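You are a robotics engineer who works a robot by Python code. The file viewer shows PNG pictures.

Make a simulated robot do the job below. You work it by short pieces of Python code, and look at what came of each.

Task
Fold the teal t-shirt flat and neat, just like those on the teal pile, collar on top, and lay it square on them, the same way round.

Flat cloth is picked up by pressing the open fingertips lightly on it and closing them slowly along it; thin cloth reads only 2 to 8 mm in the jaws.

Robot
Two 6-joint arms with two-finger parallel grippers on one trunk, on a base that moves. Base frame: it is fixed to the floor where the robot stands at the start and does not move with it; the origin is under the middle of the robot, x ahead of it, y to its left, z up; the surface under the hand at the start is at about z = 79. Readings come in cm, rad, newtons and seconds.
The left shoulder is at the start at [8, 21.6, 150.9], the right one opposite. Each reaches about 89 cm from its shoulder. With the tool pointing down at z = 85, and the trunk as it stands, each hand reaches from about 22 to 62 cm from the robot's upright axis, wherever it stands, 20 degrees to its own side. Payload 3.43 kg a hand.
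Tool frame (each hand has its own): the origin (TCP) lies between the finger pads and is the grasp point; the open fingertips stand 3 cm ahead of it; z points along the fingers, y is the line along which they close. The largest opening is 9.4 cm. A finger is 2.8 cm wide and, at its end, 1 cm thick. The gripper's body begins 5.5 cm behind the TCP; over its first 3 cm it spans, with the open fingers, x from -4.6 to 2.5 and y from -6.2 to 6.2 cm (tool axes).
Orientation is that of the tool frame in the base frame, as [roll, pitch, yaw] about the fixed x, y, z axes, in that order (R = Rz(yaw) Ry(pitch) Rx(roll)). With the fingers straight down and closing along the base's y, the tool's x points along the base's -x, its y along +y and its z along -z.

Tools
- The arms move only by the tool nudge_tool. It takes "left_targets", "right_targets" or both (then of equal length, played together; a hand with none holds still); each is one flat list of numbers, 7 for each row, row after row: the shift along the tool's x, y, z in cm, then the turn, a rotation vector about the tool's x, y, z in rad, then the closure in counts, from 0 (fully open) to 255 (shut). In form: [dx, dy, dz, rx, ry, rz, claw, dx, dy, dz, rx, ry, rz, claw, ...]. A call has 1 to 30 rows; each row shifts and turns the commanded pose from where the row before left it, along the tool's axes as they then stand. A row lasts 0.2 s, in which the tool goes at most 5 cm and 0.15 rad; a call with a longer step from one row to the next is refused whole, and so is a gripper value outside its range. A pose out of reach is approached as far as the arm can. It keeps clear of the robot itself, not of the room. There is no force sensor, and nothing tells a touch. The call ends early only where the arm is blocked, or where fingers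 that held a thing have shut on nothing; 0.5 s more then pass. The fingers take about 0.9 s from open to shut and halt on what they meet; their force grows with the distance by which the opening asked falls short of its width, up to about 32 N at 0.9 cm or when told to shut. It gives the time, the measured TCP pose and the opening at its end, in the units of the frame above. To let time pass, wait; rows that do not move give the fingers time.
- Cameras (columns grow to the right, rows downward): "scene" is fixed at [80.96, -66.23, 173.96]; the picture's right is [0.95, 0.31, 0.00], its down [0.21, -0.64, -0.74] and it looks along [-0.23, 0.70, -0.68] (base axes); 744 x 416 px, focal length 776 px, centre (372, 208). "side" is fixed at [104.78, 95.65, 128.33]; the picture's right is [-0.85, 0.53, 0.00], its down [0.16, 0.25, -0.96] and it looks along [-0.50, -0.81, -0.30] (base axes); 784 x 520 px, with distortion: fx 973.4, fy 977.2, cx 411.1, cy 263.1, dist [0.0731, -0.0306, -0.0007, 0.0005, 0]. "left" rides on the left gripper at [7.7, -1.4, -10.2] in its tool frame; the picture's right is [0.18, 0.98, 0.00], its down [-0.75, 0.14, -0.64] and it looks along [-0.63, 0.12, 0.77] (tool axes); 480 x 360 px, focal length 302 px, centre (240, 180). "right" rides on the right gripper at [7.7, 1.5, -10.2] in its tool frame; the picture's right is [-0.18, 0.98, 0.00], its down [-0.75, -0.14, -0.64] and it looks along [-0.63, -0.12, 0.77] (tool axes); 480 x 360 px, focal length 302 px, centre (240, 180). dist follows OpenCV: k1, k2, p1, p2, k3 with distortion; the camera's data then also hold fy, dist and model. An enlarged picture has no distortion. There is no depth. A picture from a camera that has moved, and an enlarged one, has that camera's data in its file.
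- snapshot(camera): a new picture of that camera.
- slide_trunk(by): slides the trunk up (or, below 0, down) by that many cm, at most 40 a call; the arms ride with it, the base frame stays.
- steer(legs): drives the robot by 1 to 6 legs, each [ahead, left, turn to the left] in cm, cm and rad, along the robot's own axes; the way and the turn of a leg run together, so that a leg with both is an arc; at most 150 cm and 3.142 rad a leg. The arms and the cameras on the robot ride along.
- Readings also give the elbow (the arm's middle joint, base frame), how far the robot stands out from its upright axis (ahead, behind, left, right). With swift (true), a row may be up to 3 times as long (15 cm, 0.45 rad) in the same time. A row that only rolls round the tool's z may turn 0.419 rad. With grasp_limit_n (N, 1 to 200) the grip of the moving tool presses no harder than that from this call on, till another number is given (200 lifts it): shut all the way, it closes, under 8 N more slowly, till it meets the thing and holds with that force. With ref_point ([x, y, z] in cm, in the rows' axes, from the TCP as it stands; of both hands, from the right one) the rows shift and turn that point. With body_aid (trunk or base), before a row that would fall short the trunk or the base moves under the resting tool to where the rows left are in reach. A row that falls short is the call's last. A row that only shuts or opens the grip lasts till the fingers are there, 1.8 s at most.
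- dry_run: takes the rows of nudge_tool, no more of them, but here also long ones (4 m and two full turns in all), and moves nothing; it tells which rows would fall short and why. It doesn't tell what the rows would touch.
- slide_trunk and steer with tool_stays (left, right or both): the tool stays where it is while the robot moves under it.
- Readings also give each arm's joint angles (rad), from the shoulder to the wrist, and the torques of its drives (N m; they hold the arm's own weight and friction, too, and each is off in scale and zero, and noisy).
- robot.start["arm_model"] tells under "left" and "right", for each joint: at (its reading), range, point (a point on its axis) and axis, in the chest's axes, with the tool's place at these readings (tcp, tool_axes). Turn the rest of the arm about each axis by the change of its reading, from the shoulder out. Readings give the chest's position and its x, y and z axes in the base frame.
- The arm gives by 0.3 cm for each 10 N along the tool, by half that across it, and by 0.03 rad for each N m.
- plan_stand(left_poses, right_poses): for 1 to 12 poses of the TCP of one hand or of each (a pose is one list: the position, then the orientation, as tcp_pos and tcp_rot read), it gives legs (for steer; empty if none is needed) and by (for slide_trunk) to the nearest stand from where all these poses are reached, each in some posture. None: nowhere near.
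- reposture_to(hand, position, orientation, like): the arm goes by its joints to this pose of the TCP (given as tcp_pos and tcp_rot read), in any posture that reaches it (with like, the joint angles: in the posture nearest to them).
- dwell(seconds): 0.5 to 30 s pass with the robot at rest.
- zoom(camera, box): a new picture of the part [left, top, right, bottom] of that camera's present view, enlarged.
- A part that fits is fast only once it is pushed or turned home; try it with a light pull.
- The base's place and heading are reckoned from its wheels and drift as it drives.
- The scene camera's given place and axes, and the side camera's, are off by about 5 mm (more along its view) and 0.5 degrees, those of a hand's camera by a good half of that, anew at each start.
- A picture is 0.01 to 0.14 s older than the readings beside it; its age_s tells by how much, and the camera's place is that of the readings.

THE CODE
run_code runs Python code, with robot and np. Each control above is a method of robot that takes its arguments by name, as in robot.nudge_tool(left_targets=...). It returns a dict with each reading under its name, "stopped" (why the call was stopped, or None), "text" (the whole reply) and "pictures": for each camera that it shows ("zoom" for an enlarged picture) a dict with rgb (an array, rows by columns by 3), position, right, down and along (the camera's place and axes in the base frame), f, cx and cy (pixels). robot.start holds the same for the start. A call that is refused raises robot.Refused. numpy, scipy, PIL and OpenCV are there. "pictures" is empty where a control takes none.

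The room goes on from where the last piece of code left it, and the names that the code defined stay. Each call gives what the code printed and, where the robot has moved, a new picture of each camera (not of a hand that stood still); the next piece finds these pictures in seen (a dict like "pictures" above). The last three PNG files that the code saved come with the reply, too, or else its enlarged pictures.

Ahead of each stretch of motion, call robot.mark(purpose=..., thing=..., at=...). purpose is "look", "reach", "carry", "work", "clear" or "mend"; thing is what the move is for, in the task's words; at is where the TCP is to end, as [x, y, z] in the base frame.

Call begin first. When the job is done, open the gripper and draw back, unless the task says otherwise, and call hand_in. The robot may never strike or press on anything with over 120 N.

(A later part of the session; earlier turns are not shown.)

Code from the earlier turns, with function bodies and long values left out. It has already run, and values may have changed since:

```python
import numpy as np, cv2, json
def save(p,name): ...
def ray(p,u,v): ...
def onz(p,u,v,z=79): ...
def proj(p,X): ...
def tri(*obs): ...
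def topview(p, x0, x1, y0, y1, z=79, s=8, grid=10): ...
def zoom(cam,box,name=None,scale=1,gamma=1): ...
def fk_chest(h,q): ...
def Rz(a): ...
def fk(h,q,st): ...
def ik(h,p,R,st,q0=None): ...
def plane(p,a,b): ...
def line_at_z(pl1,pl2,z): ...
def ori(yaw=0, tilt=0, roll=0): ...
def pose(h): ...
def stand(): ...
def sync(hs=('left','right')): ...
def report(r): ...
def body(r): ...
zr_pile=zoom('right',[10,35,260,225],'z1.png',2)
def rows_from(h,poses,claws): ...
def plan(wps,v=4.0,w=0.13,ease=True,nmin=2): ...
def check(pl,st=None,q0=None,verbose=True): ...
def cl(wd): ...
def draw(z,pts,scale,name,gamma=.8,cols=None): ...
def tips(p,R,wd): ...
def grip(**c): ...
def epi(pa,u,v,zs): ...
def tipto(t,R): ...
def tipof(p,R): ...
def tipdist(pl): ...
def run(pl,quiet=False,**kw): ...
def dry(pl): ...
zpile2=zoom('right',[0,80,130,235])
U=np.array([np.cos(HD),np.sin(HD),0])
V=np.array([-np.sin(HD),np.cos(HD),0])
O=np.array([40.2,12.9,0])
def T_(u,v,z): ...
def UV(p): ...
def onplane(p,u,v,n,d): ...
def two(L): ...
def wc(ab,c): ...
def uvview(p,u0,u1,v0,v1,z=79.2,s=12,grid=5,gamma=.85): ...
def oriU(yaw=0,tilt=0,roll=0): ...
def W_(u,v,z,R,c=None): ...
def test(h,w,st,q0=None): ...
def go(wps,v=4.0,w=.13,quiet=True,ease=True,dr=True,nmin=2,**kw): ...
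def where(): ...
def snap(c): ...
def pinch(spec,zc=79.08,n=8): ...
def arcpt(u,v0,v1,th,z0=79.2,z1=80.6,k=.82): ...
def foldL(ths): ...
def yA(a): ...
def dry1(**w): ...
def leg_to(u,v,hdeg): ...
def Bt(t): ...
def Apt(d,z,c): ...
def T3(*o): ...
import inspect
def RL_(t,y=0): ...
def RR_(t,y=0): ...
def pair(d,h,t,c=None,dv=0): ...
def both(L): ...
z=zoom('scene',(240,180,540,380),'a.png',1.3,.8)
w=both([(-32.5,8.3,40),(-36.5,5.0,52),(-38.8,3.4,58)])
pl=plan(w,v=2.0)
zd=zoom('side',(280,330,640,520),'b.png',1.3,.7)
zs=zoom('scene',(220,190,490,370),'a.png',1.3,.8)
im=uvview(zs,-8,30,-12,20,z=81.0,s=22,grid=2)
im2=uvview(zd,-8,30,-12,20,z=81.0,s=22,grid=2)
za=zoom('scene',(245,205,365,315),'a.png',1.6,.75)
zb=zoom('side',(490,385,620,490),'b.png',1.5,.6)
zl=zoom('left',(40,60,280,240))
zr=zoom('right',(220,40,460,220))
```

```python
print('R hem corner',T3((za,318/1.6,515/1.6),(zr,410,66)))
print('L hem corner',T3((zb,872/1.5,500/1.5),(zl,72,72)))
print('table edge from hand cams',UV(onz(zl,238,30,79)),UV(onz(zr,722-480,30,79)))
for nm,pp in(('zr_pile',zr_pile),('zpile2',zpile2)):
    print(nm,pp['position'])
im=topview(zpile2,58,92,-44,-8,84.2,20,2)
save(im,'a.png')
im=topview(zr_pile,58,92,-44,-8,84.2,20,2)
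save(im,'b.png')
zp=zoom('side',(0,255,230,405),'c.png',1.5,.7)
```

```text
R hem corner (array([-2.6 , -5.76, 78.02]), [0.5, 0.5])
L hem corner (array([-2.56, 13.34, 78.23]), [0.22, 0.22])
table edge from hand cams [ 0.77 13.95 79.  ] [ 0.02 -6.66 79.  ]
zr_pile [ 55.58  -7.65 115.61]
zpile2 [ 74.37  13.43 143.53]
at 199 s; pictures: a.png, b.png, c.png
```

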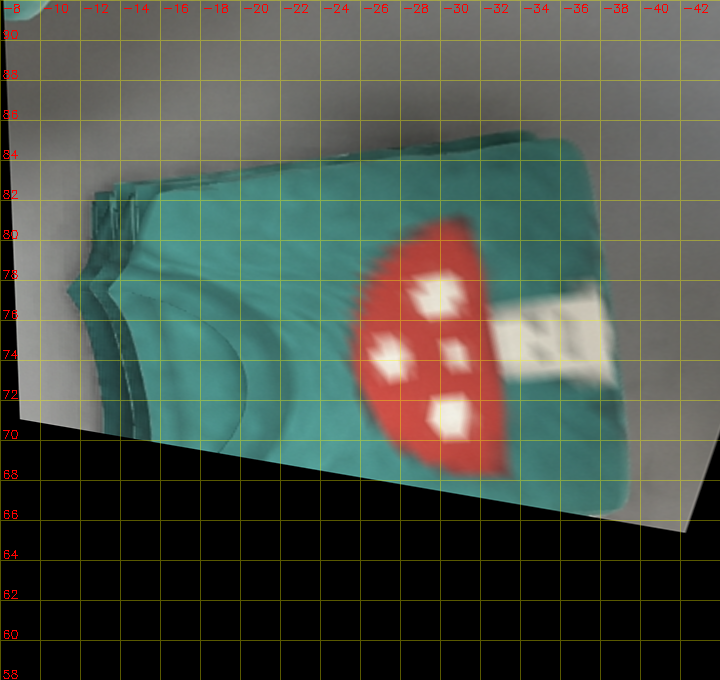

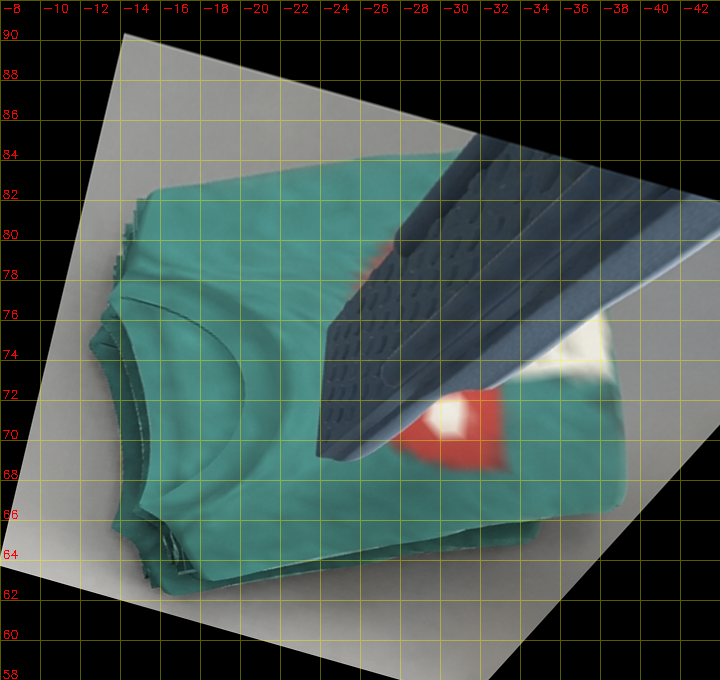

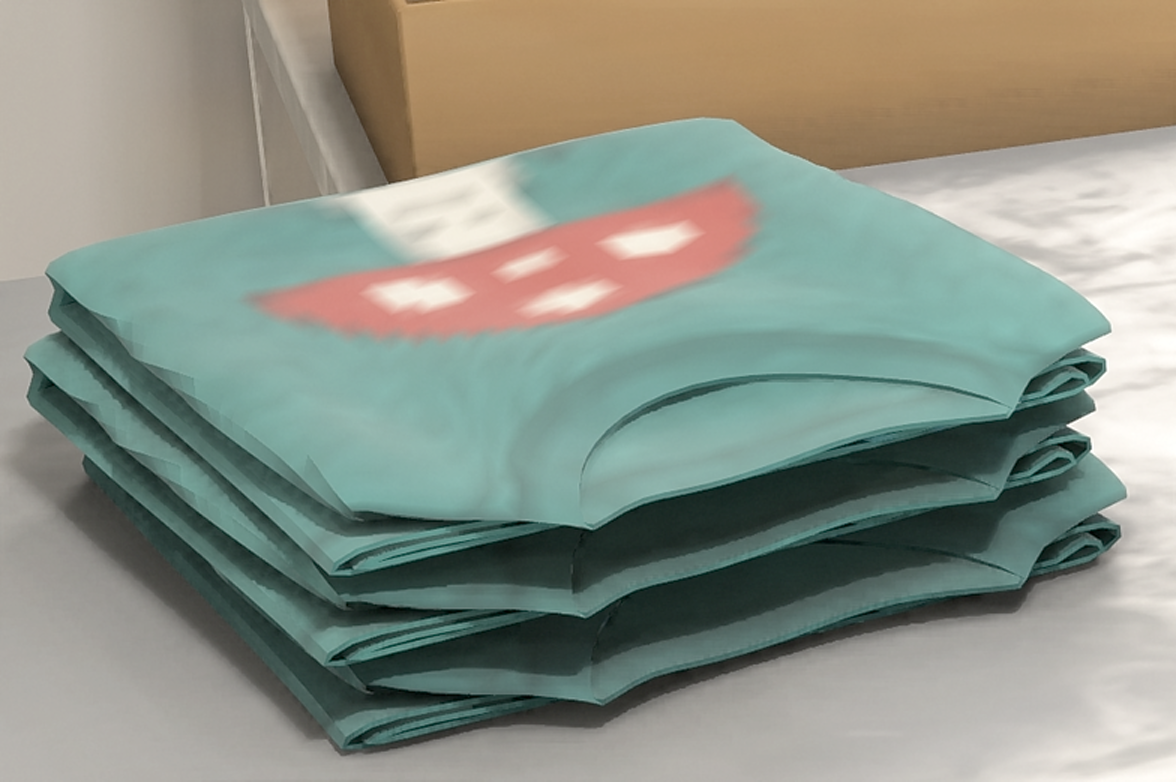

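```python
def LR(ul,vl,ur,vr,z,t,c=None,y=0): return W_(ul,vl,z,RL_(t,y),c),W_(ur,vr,z,RR_(t,y),c)
def seq(L): return {'left':[a[0] for a in L],'right':[a[1] for a in L]}
def jaw(ul,ur,zin,t,w,vl=11.8,vr=-3.6):
    # place the LOWER finger's inner tip edge at (u,zin) with opening w, tilt t
    tt=np.radians(t);du=np.cos(tt)*w/2;dz=np.sin(tt)*w/2
    return LR(ul+du,vl,ur+du,vr,zin+dz,t,cl(w) if w>0.31 else 255)
print(tipof(np.zeros(3),np.eye(3)),cl(4),cl(9.4))
go(seq([jaw(1.0,1.15,81.3,70,.3)]),v=1.0,w=.07)
robot.mark(purpose='clear',thing='teal t-shirt',at=[float(x) for x in jaw(-5,-4.8,81.3,85,5)[0][0]])
go(seq([jaw(1.0,1.15,81.3,70,3.0)]),v=.6,ease=False,dr=False)
go(seq([jaw(-2,-1.8,81.3,76,4.5),jaw(-5.5,-5.2,81.2,85,5.5)]),v=1.5,w=.08)
where()
Qs=snap('scene');Qd=snap('side');Ql=snap('left');Qr=snap('right')
zd=zoom('side',(300,340,660,520),'b.png',1.3,.7)
zs=zoom('scene',(220,190,490,370),'a.png',1.3,.8)
save(cv2.resize((255*(np.hstack([Ql['rgb'],Qr['rgb']])/255.)**.75).astype(np.uint8),None,fx=1.5,fy=1.5,interpolation=cv2.INTER_CUBIC),'c.png')
```

```text
[0. 0. 3.] 146.0 0.0
left tip [-5.37 11.78 83.91] w 5.6 err [-0.12 -0.   -0.04] tau [0.67, -0.71, 0.11, 8.13]
right tip [-4.97 -3.63 83.97] w 5.56 err [-0.01 -0.02  0.02] tau [0.01, 1.22, 0.48, 7.08]
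at 204 s; pictures: scene, right, left, side, b.png, a.png, c.png
```

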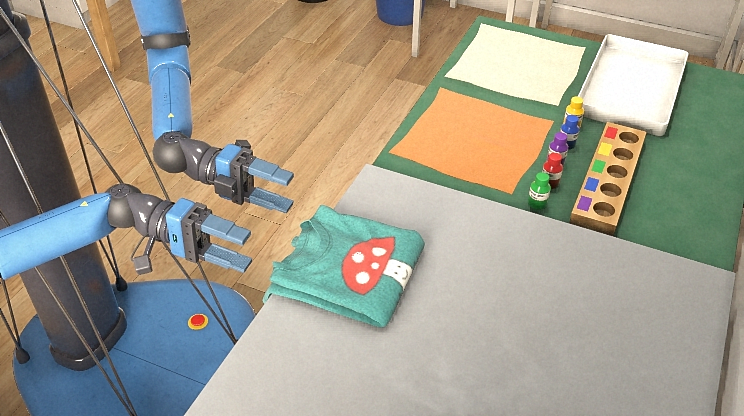

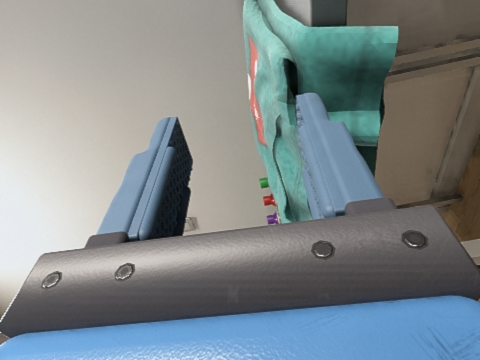

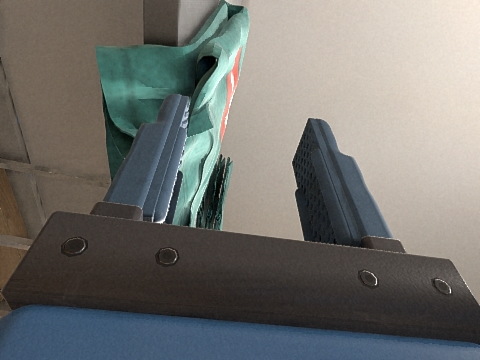

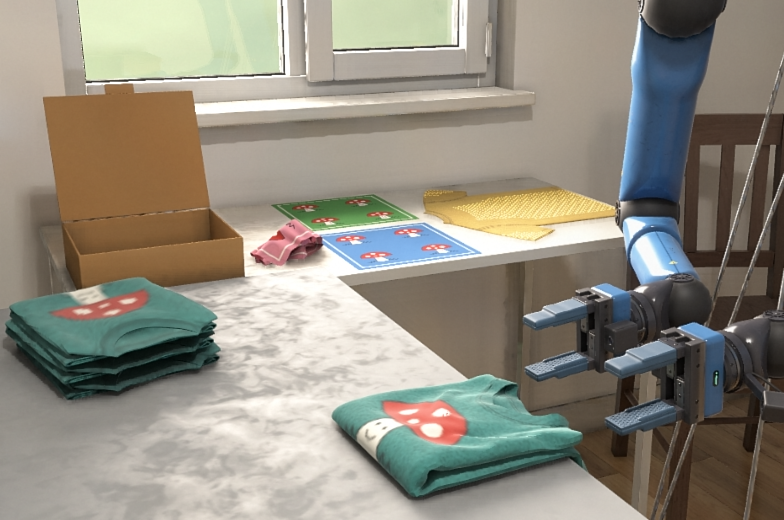

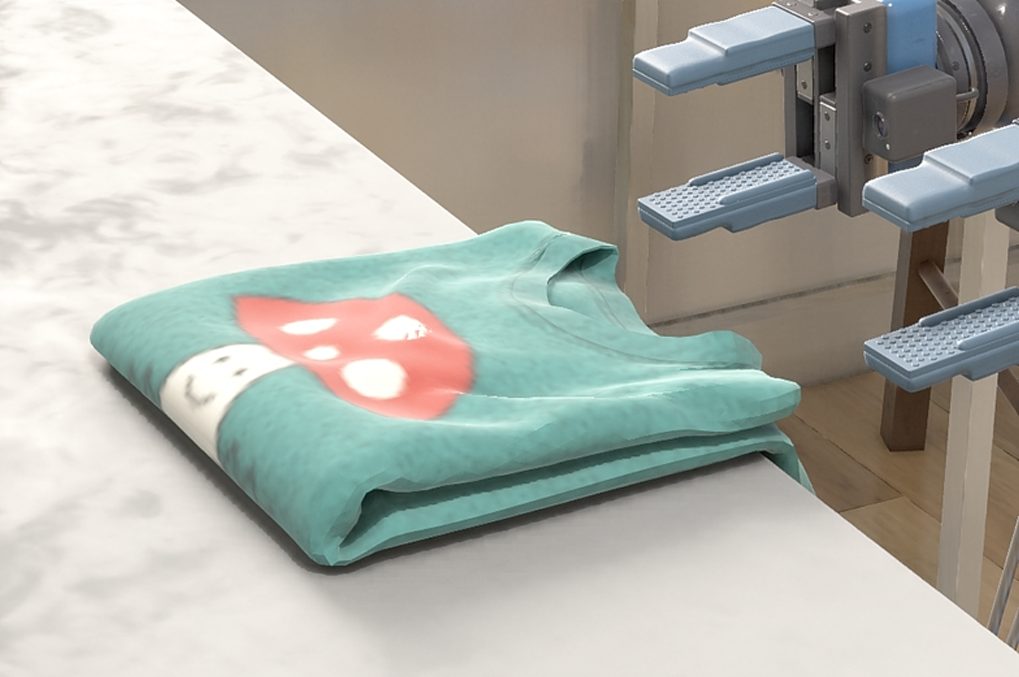

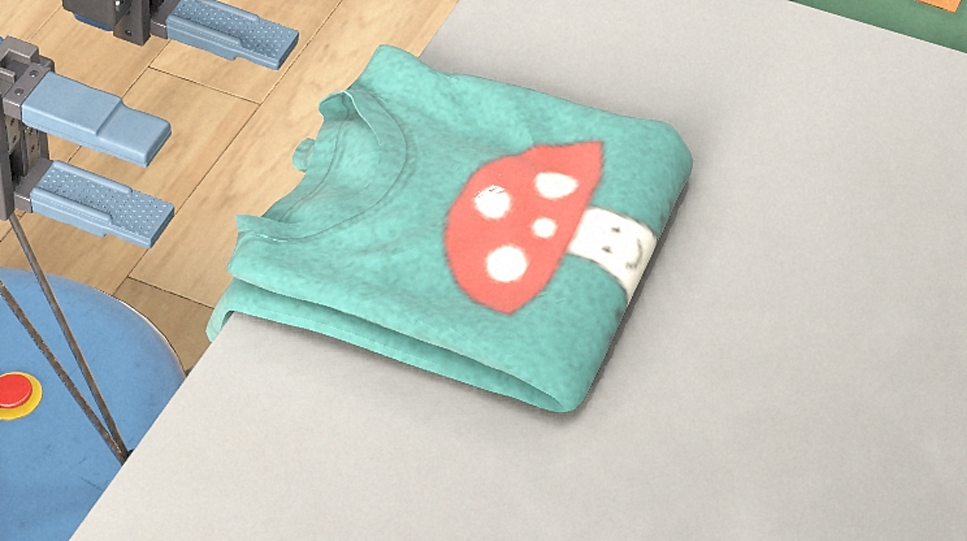

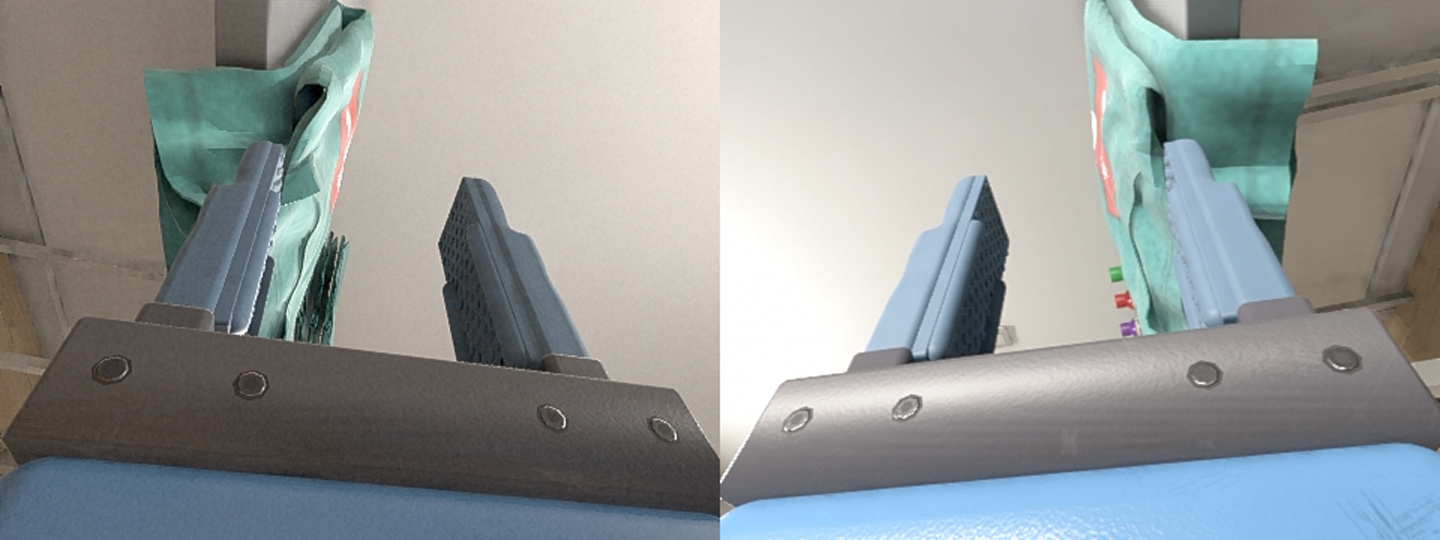

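```python
za=zoom('scene',(250,195,370,315),'a.png',1.8,.75)
zb=zoom('side',(480,365,610,495),'b.png',1.5,.6)
zl=zoom('left',(60,0,300,180));zr=zoom('right',(200,0,440,180))
save(cv2.resize((255*(np.hstack([zl['rgb'],zr['rgb']])/255.)**.75).astype(np.uint8),None,fx=1.5,fy=1.5,interpolation=cv2.INTER_CUBIC),'c.png')
```

```text
at 204 s; pictures: a.png, b.png, c.png
```

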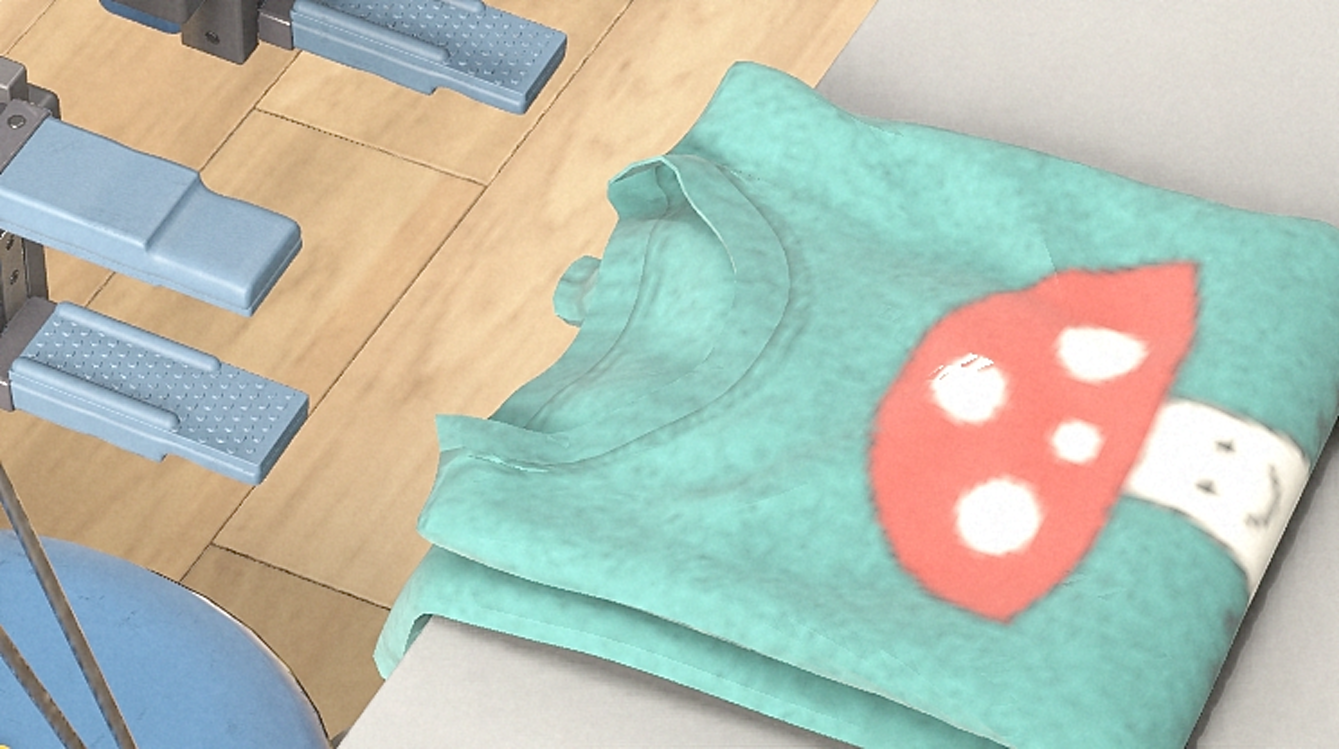

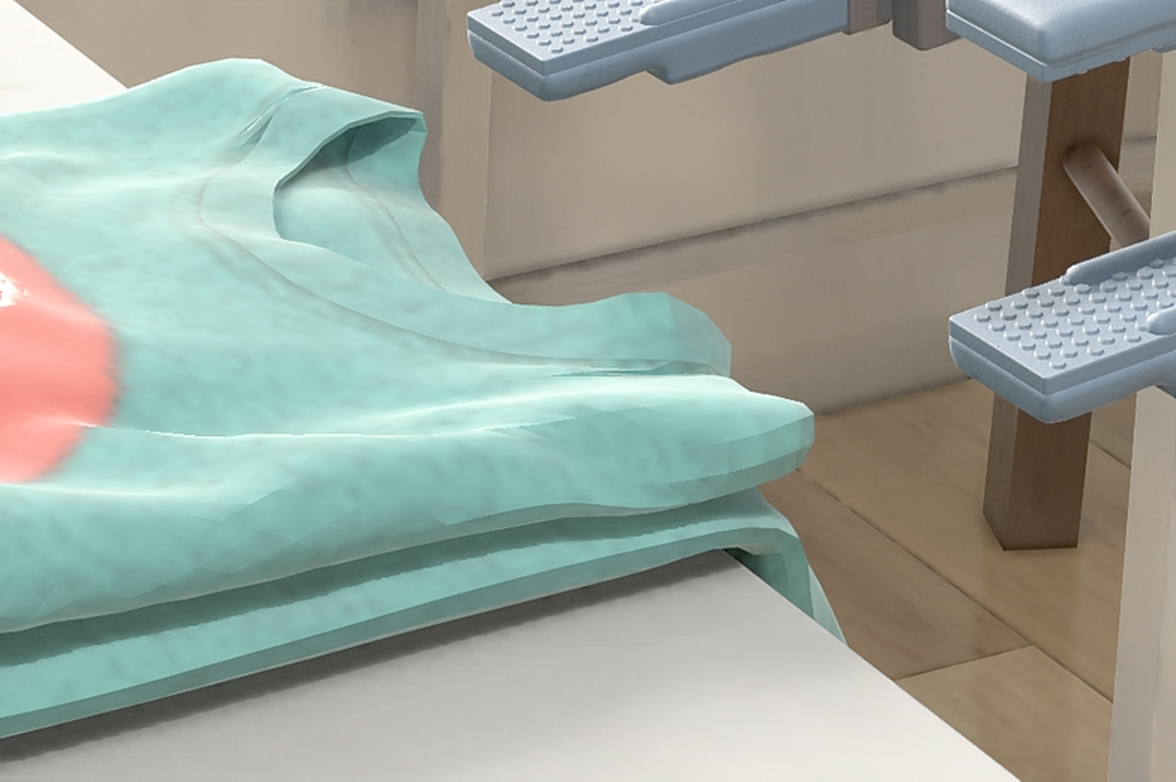

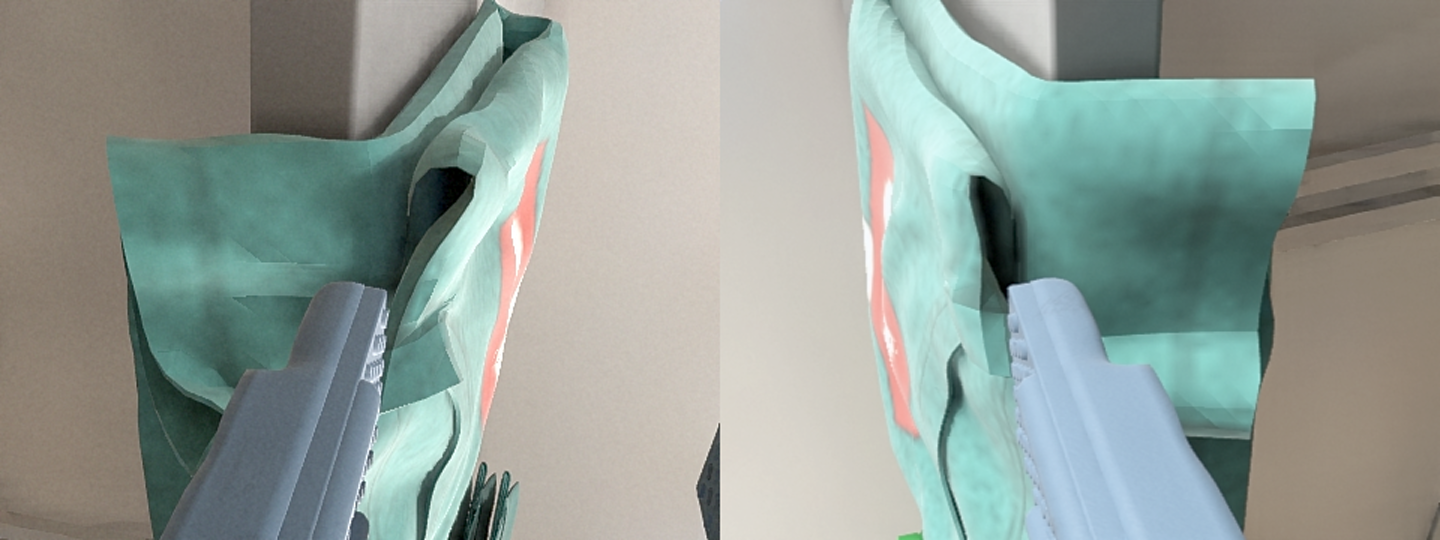

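```python
def onu(p,a,b,u):
    o,d=ray(p,a,b);t=(u-(o-O)@U)/(d@U);return UV(o+t*d)
def onv(p,a,b,v):
    o,d=ray(p,a,b);t=(v-(o-O)@V)/(d@V);return UV(o+t*d)
L=lambda x,y:(zl,x/1.5,y/1.5);Rr=lambda x,y:(zr,(x-720)/1.5,y/1.5);A=lambda x,y:(za,x/1.8,y/1.8);B=lambda x,y:(zb,x/1.5,y/1.5)
print('table top edge L',onu(*L(353,60),0),'bottom',onu(*L(250,60),0))
print('table top edge R',onu(*Rr(1056,40),0),'bottom',onu(*Rr(1161,40),0))
for u in(-.5,-1,-1.5): print(u,'L hem corner',onu(*L(106,140),u),'R hem corner',onu(*Rr(1315,80),u),'L base mid',onu(*L(147,500),u),'R base',onu(*Rr(1250,500),u))
print('R hem corner',T3(A(375,657),Rr(1315,82)),T3(A(385,678),Rr(1315,82)))
print('R shoulder',T3(A(418,528),Rr(972,178)))
print('R neck',T3(A(437,415),B(420,115)))
print('L shoulder',T3(A(737,64),B(812,415)),T3(B(812,430),L(465,170)))
print('L neck',T3(A(610,182),B(728,345)),T3(A(610,182),L(458,385)))
print('cap corners',T3((zs,603/1.3,143/1.3),(zd,428/1.3,418/1.3)),T3((zs,510/1.3,313/1.3),(zd,233/1.3,296/1.3)))
print('cap top spot',T3((zs,492/1.3,202/1.3),(zd,404/1.3,328/1.3)),'small spot',T3((zs,545/1.3,228/1.3),(zd,321/1.3,353/1.3)))
im=uvview(zs,-8,30,-12,20,z=81.3,s=22,grid=2)
im2=uvview(zd,-8,30,-12,20,z=81.3,s=22,grid=2)
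save(np.hstack([im,im2]),'c.png')
```

```text
table top edge L [-0.   15.   79.23] bottom [-0.   14.6  77.26]
table top edge R [ 0.   -6.87 78.83] bottom [-0.   -6.47 76.89]
-0.5 L hem corner [-0.5  12.68 74.55] R hem corner [-0.5  -5.33 74.14] L base mid [-0.5   3.75 74.64] R base [-0.5   4.89 74.22]
-1 L hem corner [-1.   12.86 74.79] R hem corner [-1.   -5.51 74.41] L base mid [-1.    4.17 74.89] R base [-1.    4.42 74.48]
-1.5 L hem corner [-1.5  13.04 75.04] R hem corner [-1.5  -5.69 74.68] L base mid [-1.5   4.59 75.13] R base [-1.5   3.95 74.75]
R hem corner (array([-2.25, -5.52, 75.36]), [0.49, 0.49]) (array([-1.88, -5.56, 75.03]), [0.28, 0.28])
R shoulder (array([-0.64, -4.8 , 80.81]), [0.21, 0.21])
R neck (array([-2.  , -0.97, 80.78]), [0.25, 0.25])
L shoulder (array([-0.6 , 13.91, 81.41]), [0.23, 0.23]) (array([-0.4 , 13.76, 81.33]), [0.36, 0.36])
L neck (array([-2.23,  9.18, 80.29]), [0.25, 0.25]) (array([-1.48,  8.74, 81.88]), [0.69, 0.69])
cap corners (array([14.13, 11.44, 82.09]), [0.31, 0.31]) (array([14.98, -2.03, 81.63]), [0.3, 0.3])
cap top spot (array([10.91,  4.45, 82.14]), [0.2, 0.2]) small spot (array([14.22,  4.17, 81.73]), [0.26, 0.26])
at 204 s; pictures: c.png
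```

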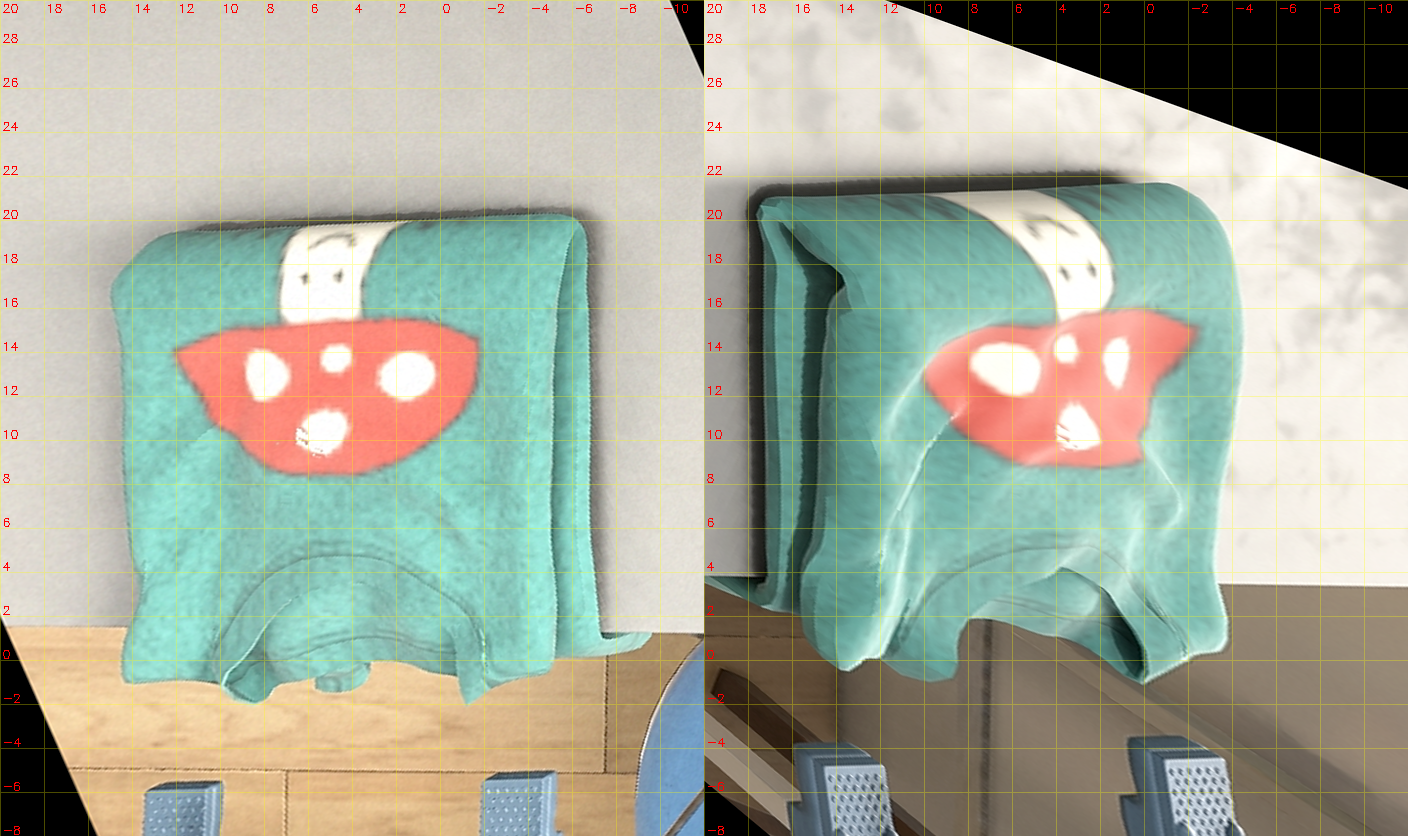

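```python
def upj(ul,ur,z,t,w,vl=12.2,vr=-3.3,y=-1.5):
    tt=np.radians(t);du=np.cos(tt)*w/2;dz=np.sin(tt)*w/2
    return LR(ul-du,vl,ur-du,vr,z-dz,t,cl(w) if w>0.31 else 255,y)
w=seq([upj(-1.5,-1.5,84.8,66,7.5),upj(1.6,1.6,82.6,54,8.2),upj(2.0,2.0,81.0,52,8.2),upj(2.0,2.0,79.62,52,8.2)])
pl=plan(w,v=[2,2,1.2,.6],w=.12);check(pl)
# later stages
s0=stand()
for u,z,t in[(10,91,52),(20,99,52),(35,94,52),(38,92,52),(10,95,52),(0,82,60)]:
    l,r=LR(u,12.2,u,-3.3,z,t);a=test('left',l,s0);b=test('right',r,s0);print(u,z,t,a[0].round(2),a[1],b[1],a[2].round(0))
robot.mark(purpose='mend',thing='teal t-shirt',at=[float(x) for x in w['left'][-1][0]])
go(w,v=[2,2,1.2,.6],w=.12)
where()
Ql=snap('left');Qr=snap('right')
zd=zoom('side',(440,330,660,520),'b.png',1.3,.7)
zs=zoom('scene',(220,190,490,370),'a.png',1.3,.8)
def hc(name='c.png'):
    global Ql,Qr
    Ql=snap('left');Qr=snap('right')
    save(cv2.resize((255*(np.hstack([Ql['rgb'],Qr['rgb']])/255.)**.75).astype(np.uint8),None,fx=1.5,fy=1.5,interpolation=cv2.INTER_CUBIC),name)
hc()
```

```text
left rows 10 worst 0.0 dq 0.21 min elbow z 88.8 qend [-0.54 -0.39  0.    2.14 -0.51 -0.99 -0.91]
right rows 10 worst 0.0 dq 0.17 min elbow z 88.0 qend [-0.72 -0.3   0.    2.07 -0.62 -1.1  -0.76]
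arm gap 15.4
10 91 52 [-0.38  0.03  0.    2.25 -0.32 -1.42 -1.26] 0.0 0.0 [-33.  22.  88.]
20 99 52 [-0.29  0.39  0.    2.04 -0.25 -1.55 -1.37] 0.0 0.0 [-21.  18.  92.]
35 94 52 [-0.21  0.66  0.    1.37 -0.21 -1.15 -1.34] 0.0 0.0 [-13.  18.  97.]
38 92 52 [-0.2   0.73  0.    1.18 -0.21 -1.03 -1.32] 0.0 0.0 [-11.  18.  99.]
10 95 52 [-0.38  0.11  0.    2.31 -0.32 -1.55 -1.3 ] 0.0 0.0 [-31.  21.  88.]
0 82 60 [-0.6  -0.4   0.    2.24 -0.65 -1.   -0.83] 0.0 0.0 [-46.  30.  89.]
left tip [-0.63 12.18 76.54] w 8.33 err [-0.12  0.01  0.14] tau [0.07, 0.57, 0.07, 6.4]
right tip [-0.53 -3.26 76.54] w 8.29 err [-0.01  0.05  0.13] tau [-0.33, 2.39, 0.62, 5.62]
at 206 s; pictures: scene, right, left, side, b.png, a.png, c.png
```

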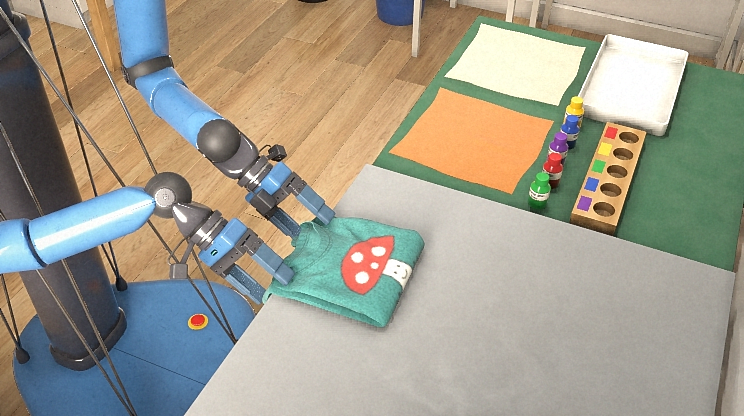

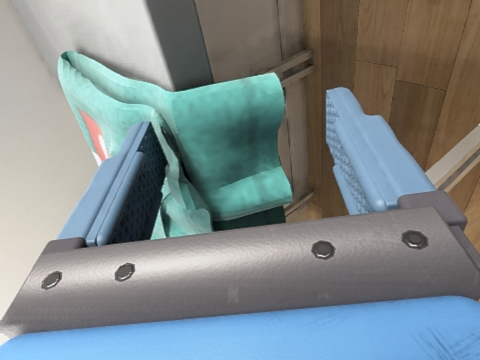

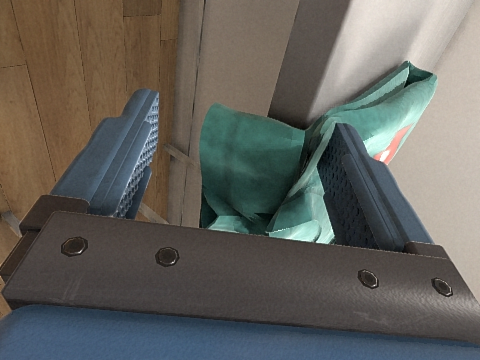

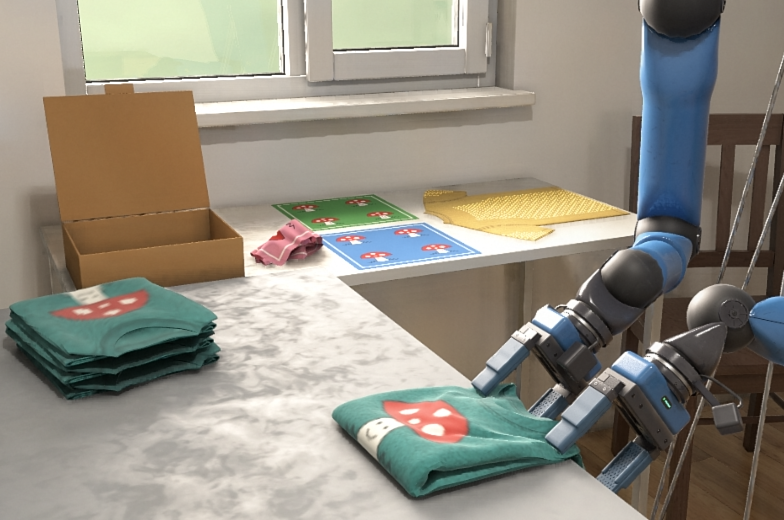

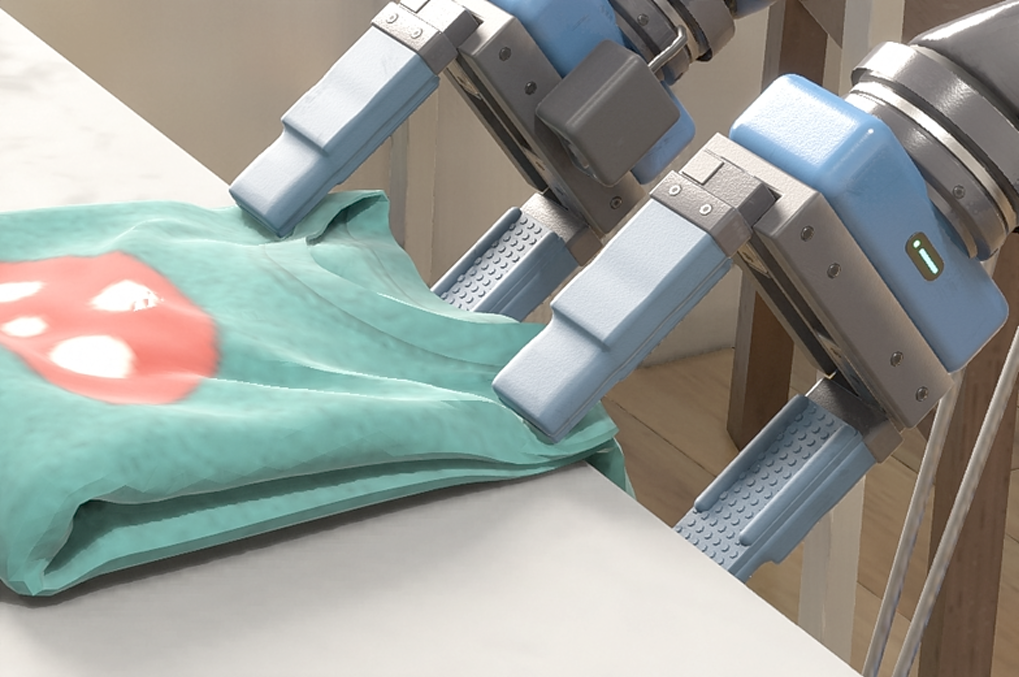

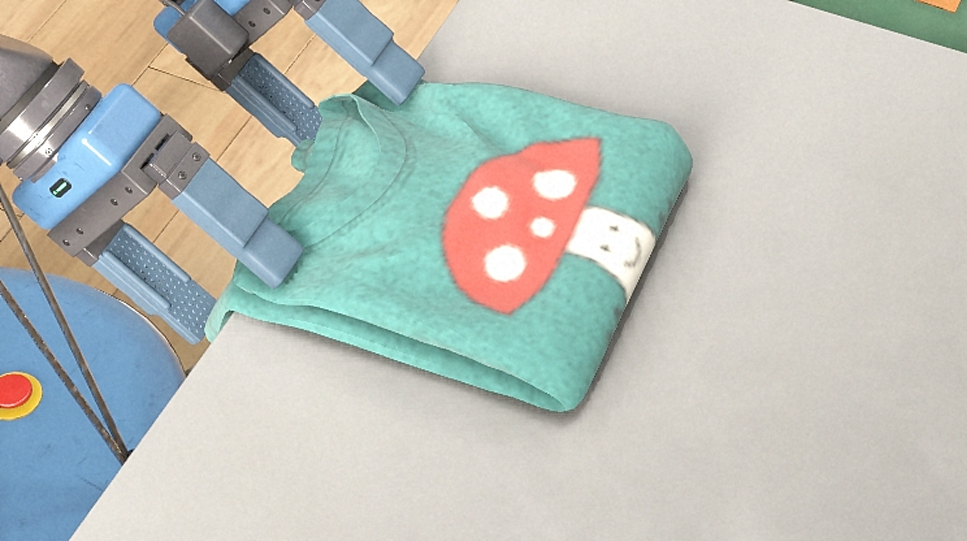

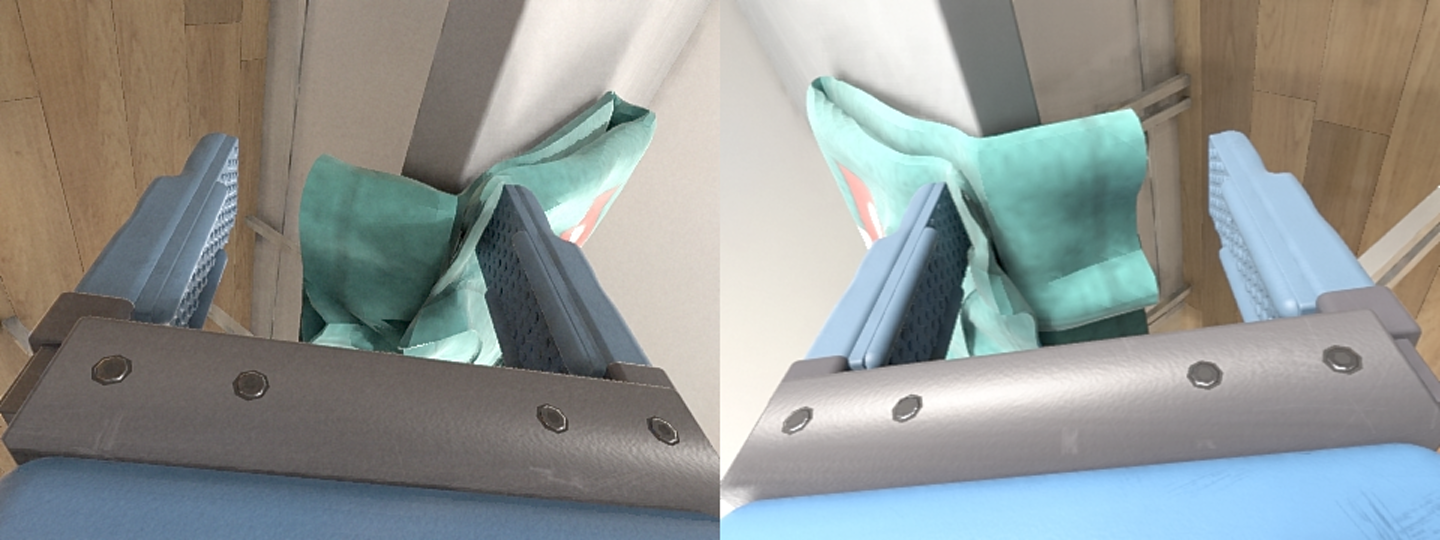

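```python
go(seq([upj(-.1,-.1,79.65,52,8.2)]),v=.7,dr=False)
where()
zd=zoom('side',(440,330,660,520),'b.png',1.3,.7)
zs=zoom('scene',(220,190,490,370),'a.png',1.3,.8)
hc()
```

```text
left tip [-2.74 12.26 76.41] w 8.29 err [-0.11  0.08 -0.01] tau [0.22, 1.21, 0.07, 8.24]
right tip [-2.63 -3.25 76.43] w 8.29 err [-0.01  0.06  0.  ] tau [0.35, 2.9, 0.73, 7.04]
at 208 s; pictures: scene, right, left, side, b.png, a.png, c.png
```

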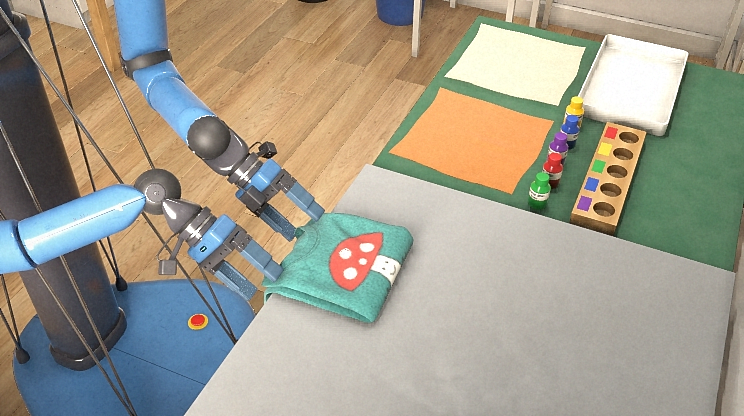

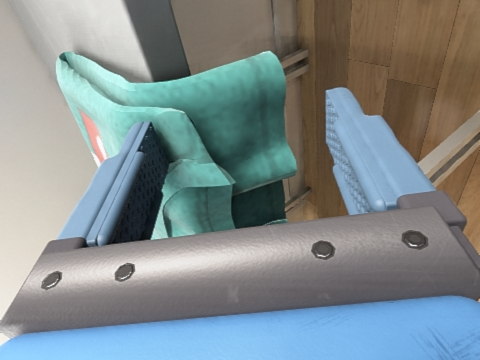

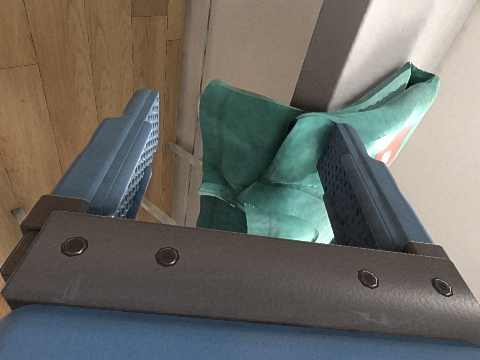

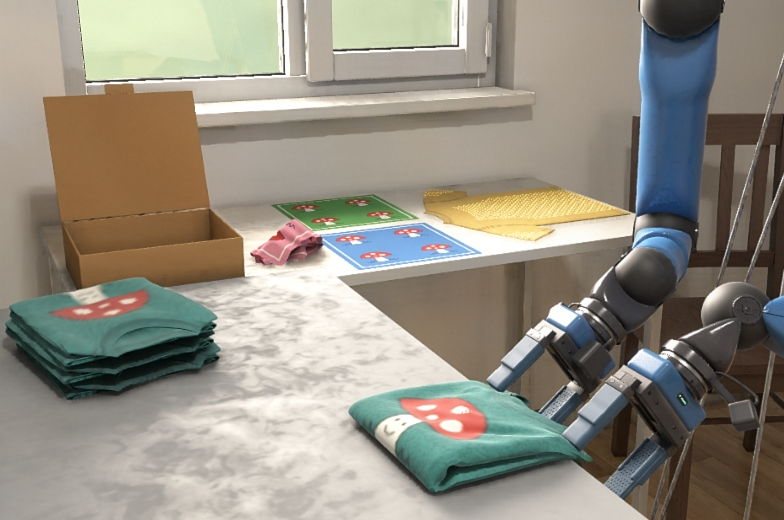

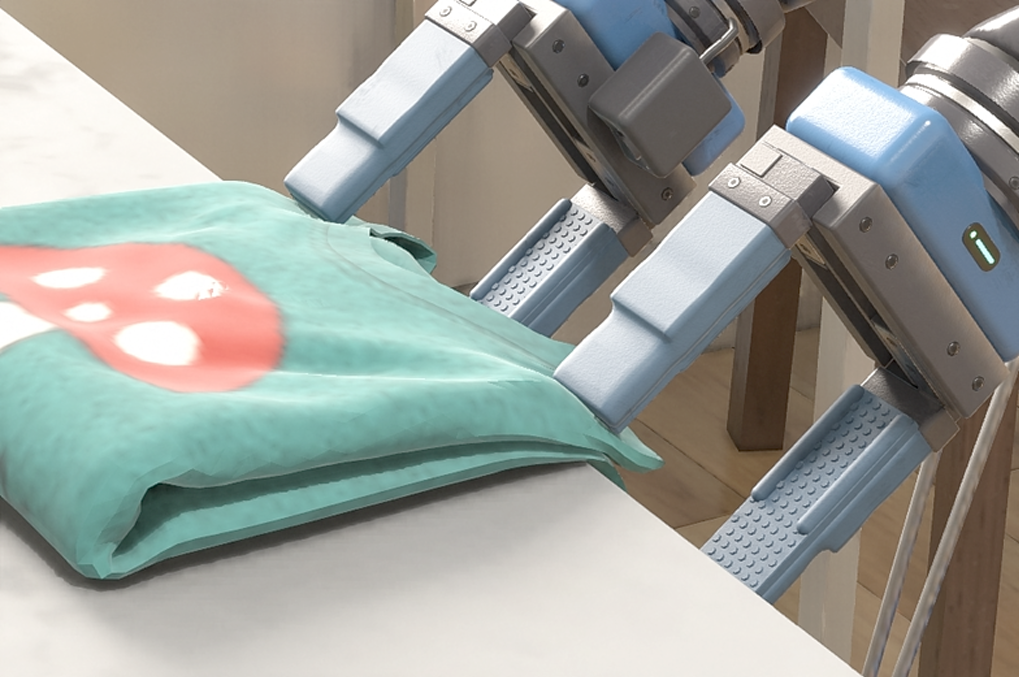

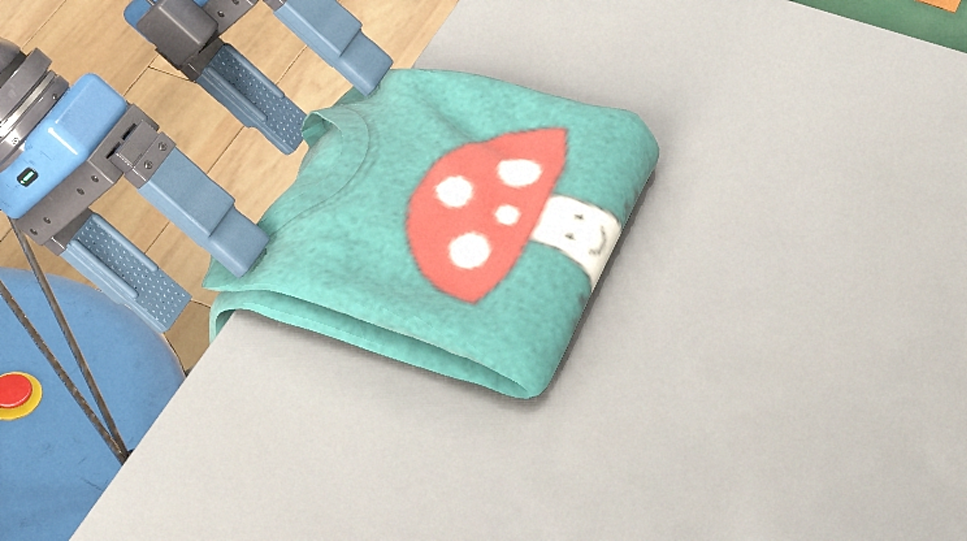

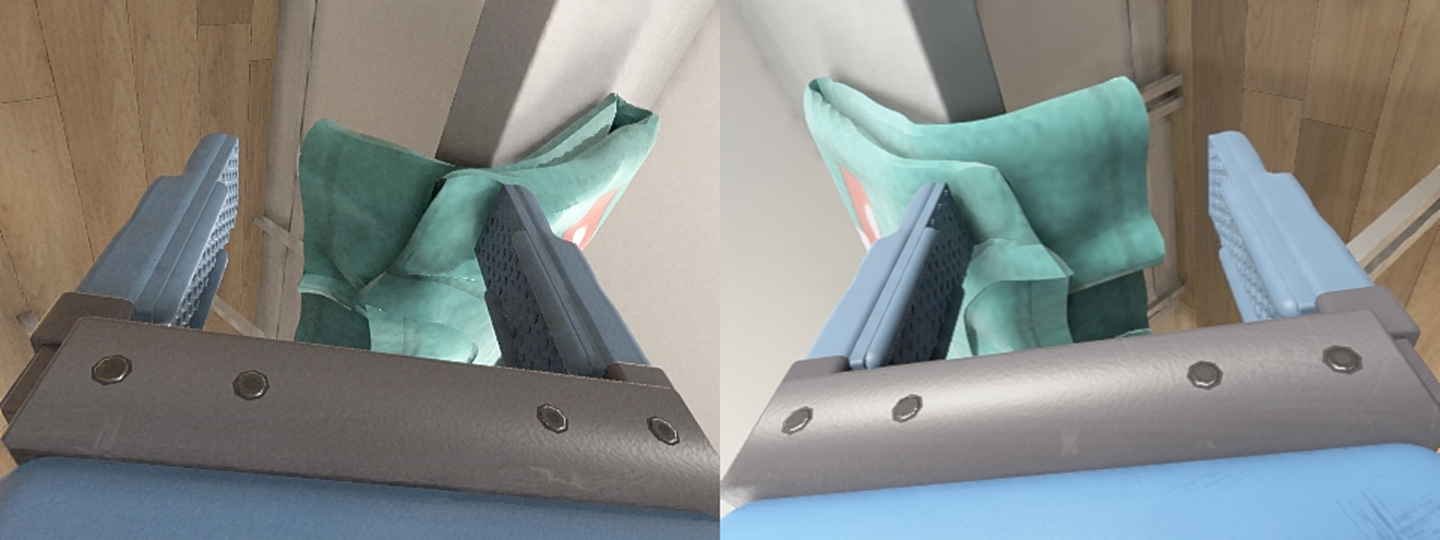

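```python
za=zoom('scene',(245,255,315,325),'a.png',1.8,.75)
zb=zoom('side',(540,420,630,510),'b.png',1.3,.6)
zl=zoom('left',(170,60,410,240));zr=zoom('right',(80,40,320,220))
save(cv2.resize((255*(np.hstack([zl['rgb'],zr['rgb']])/255.)**.75).astype(np.uint8),None,fx=1.5,fy=1.5,interpolation=cv2.INTER_CUBIC),'c.png')
```

```text
at 210 s; pictures: a.png, b.png, c.png
```

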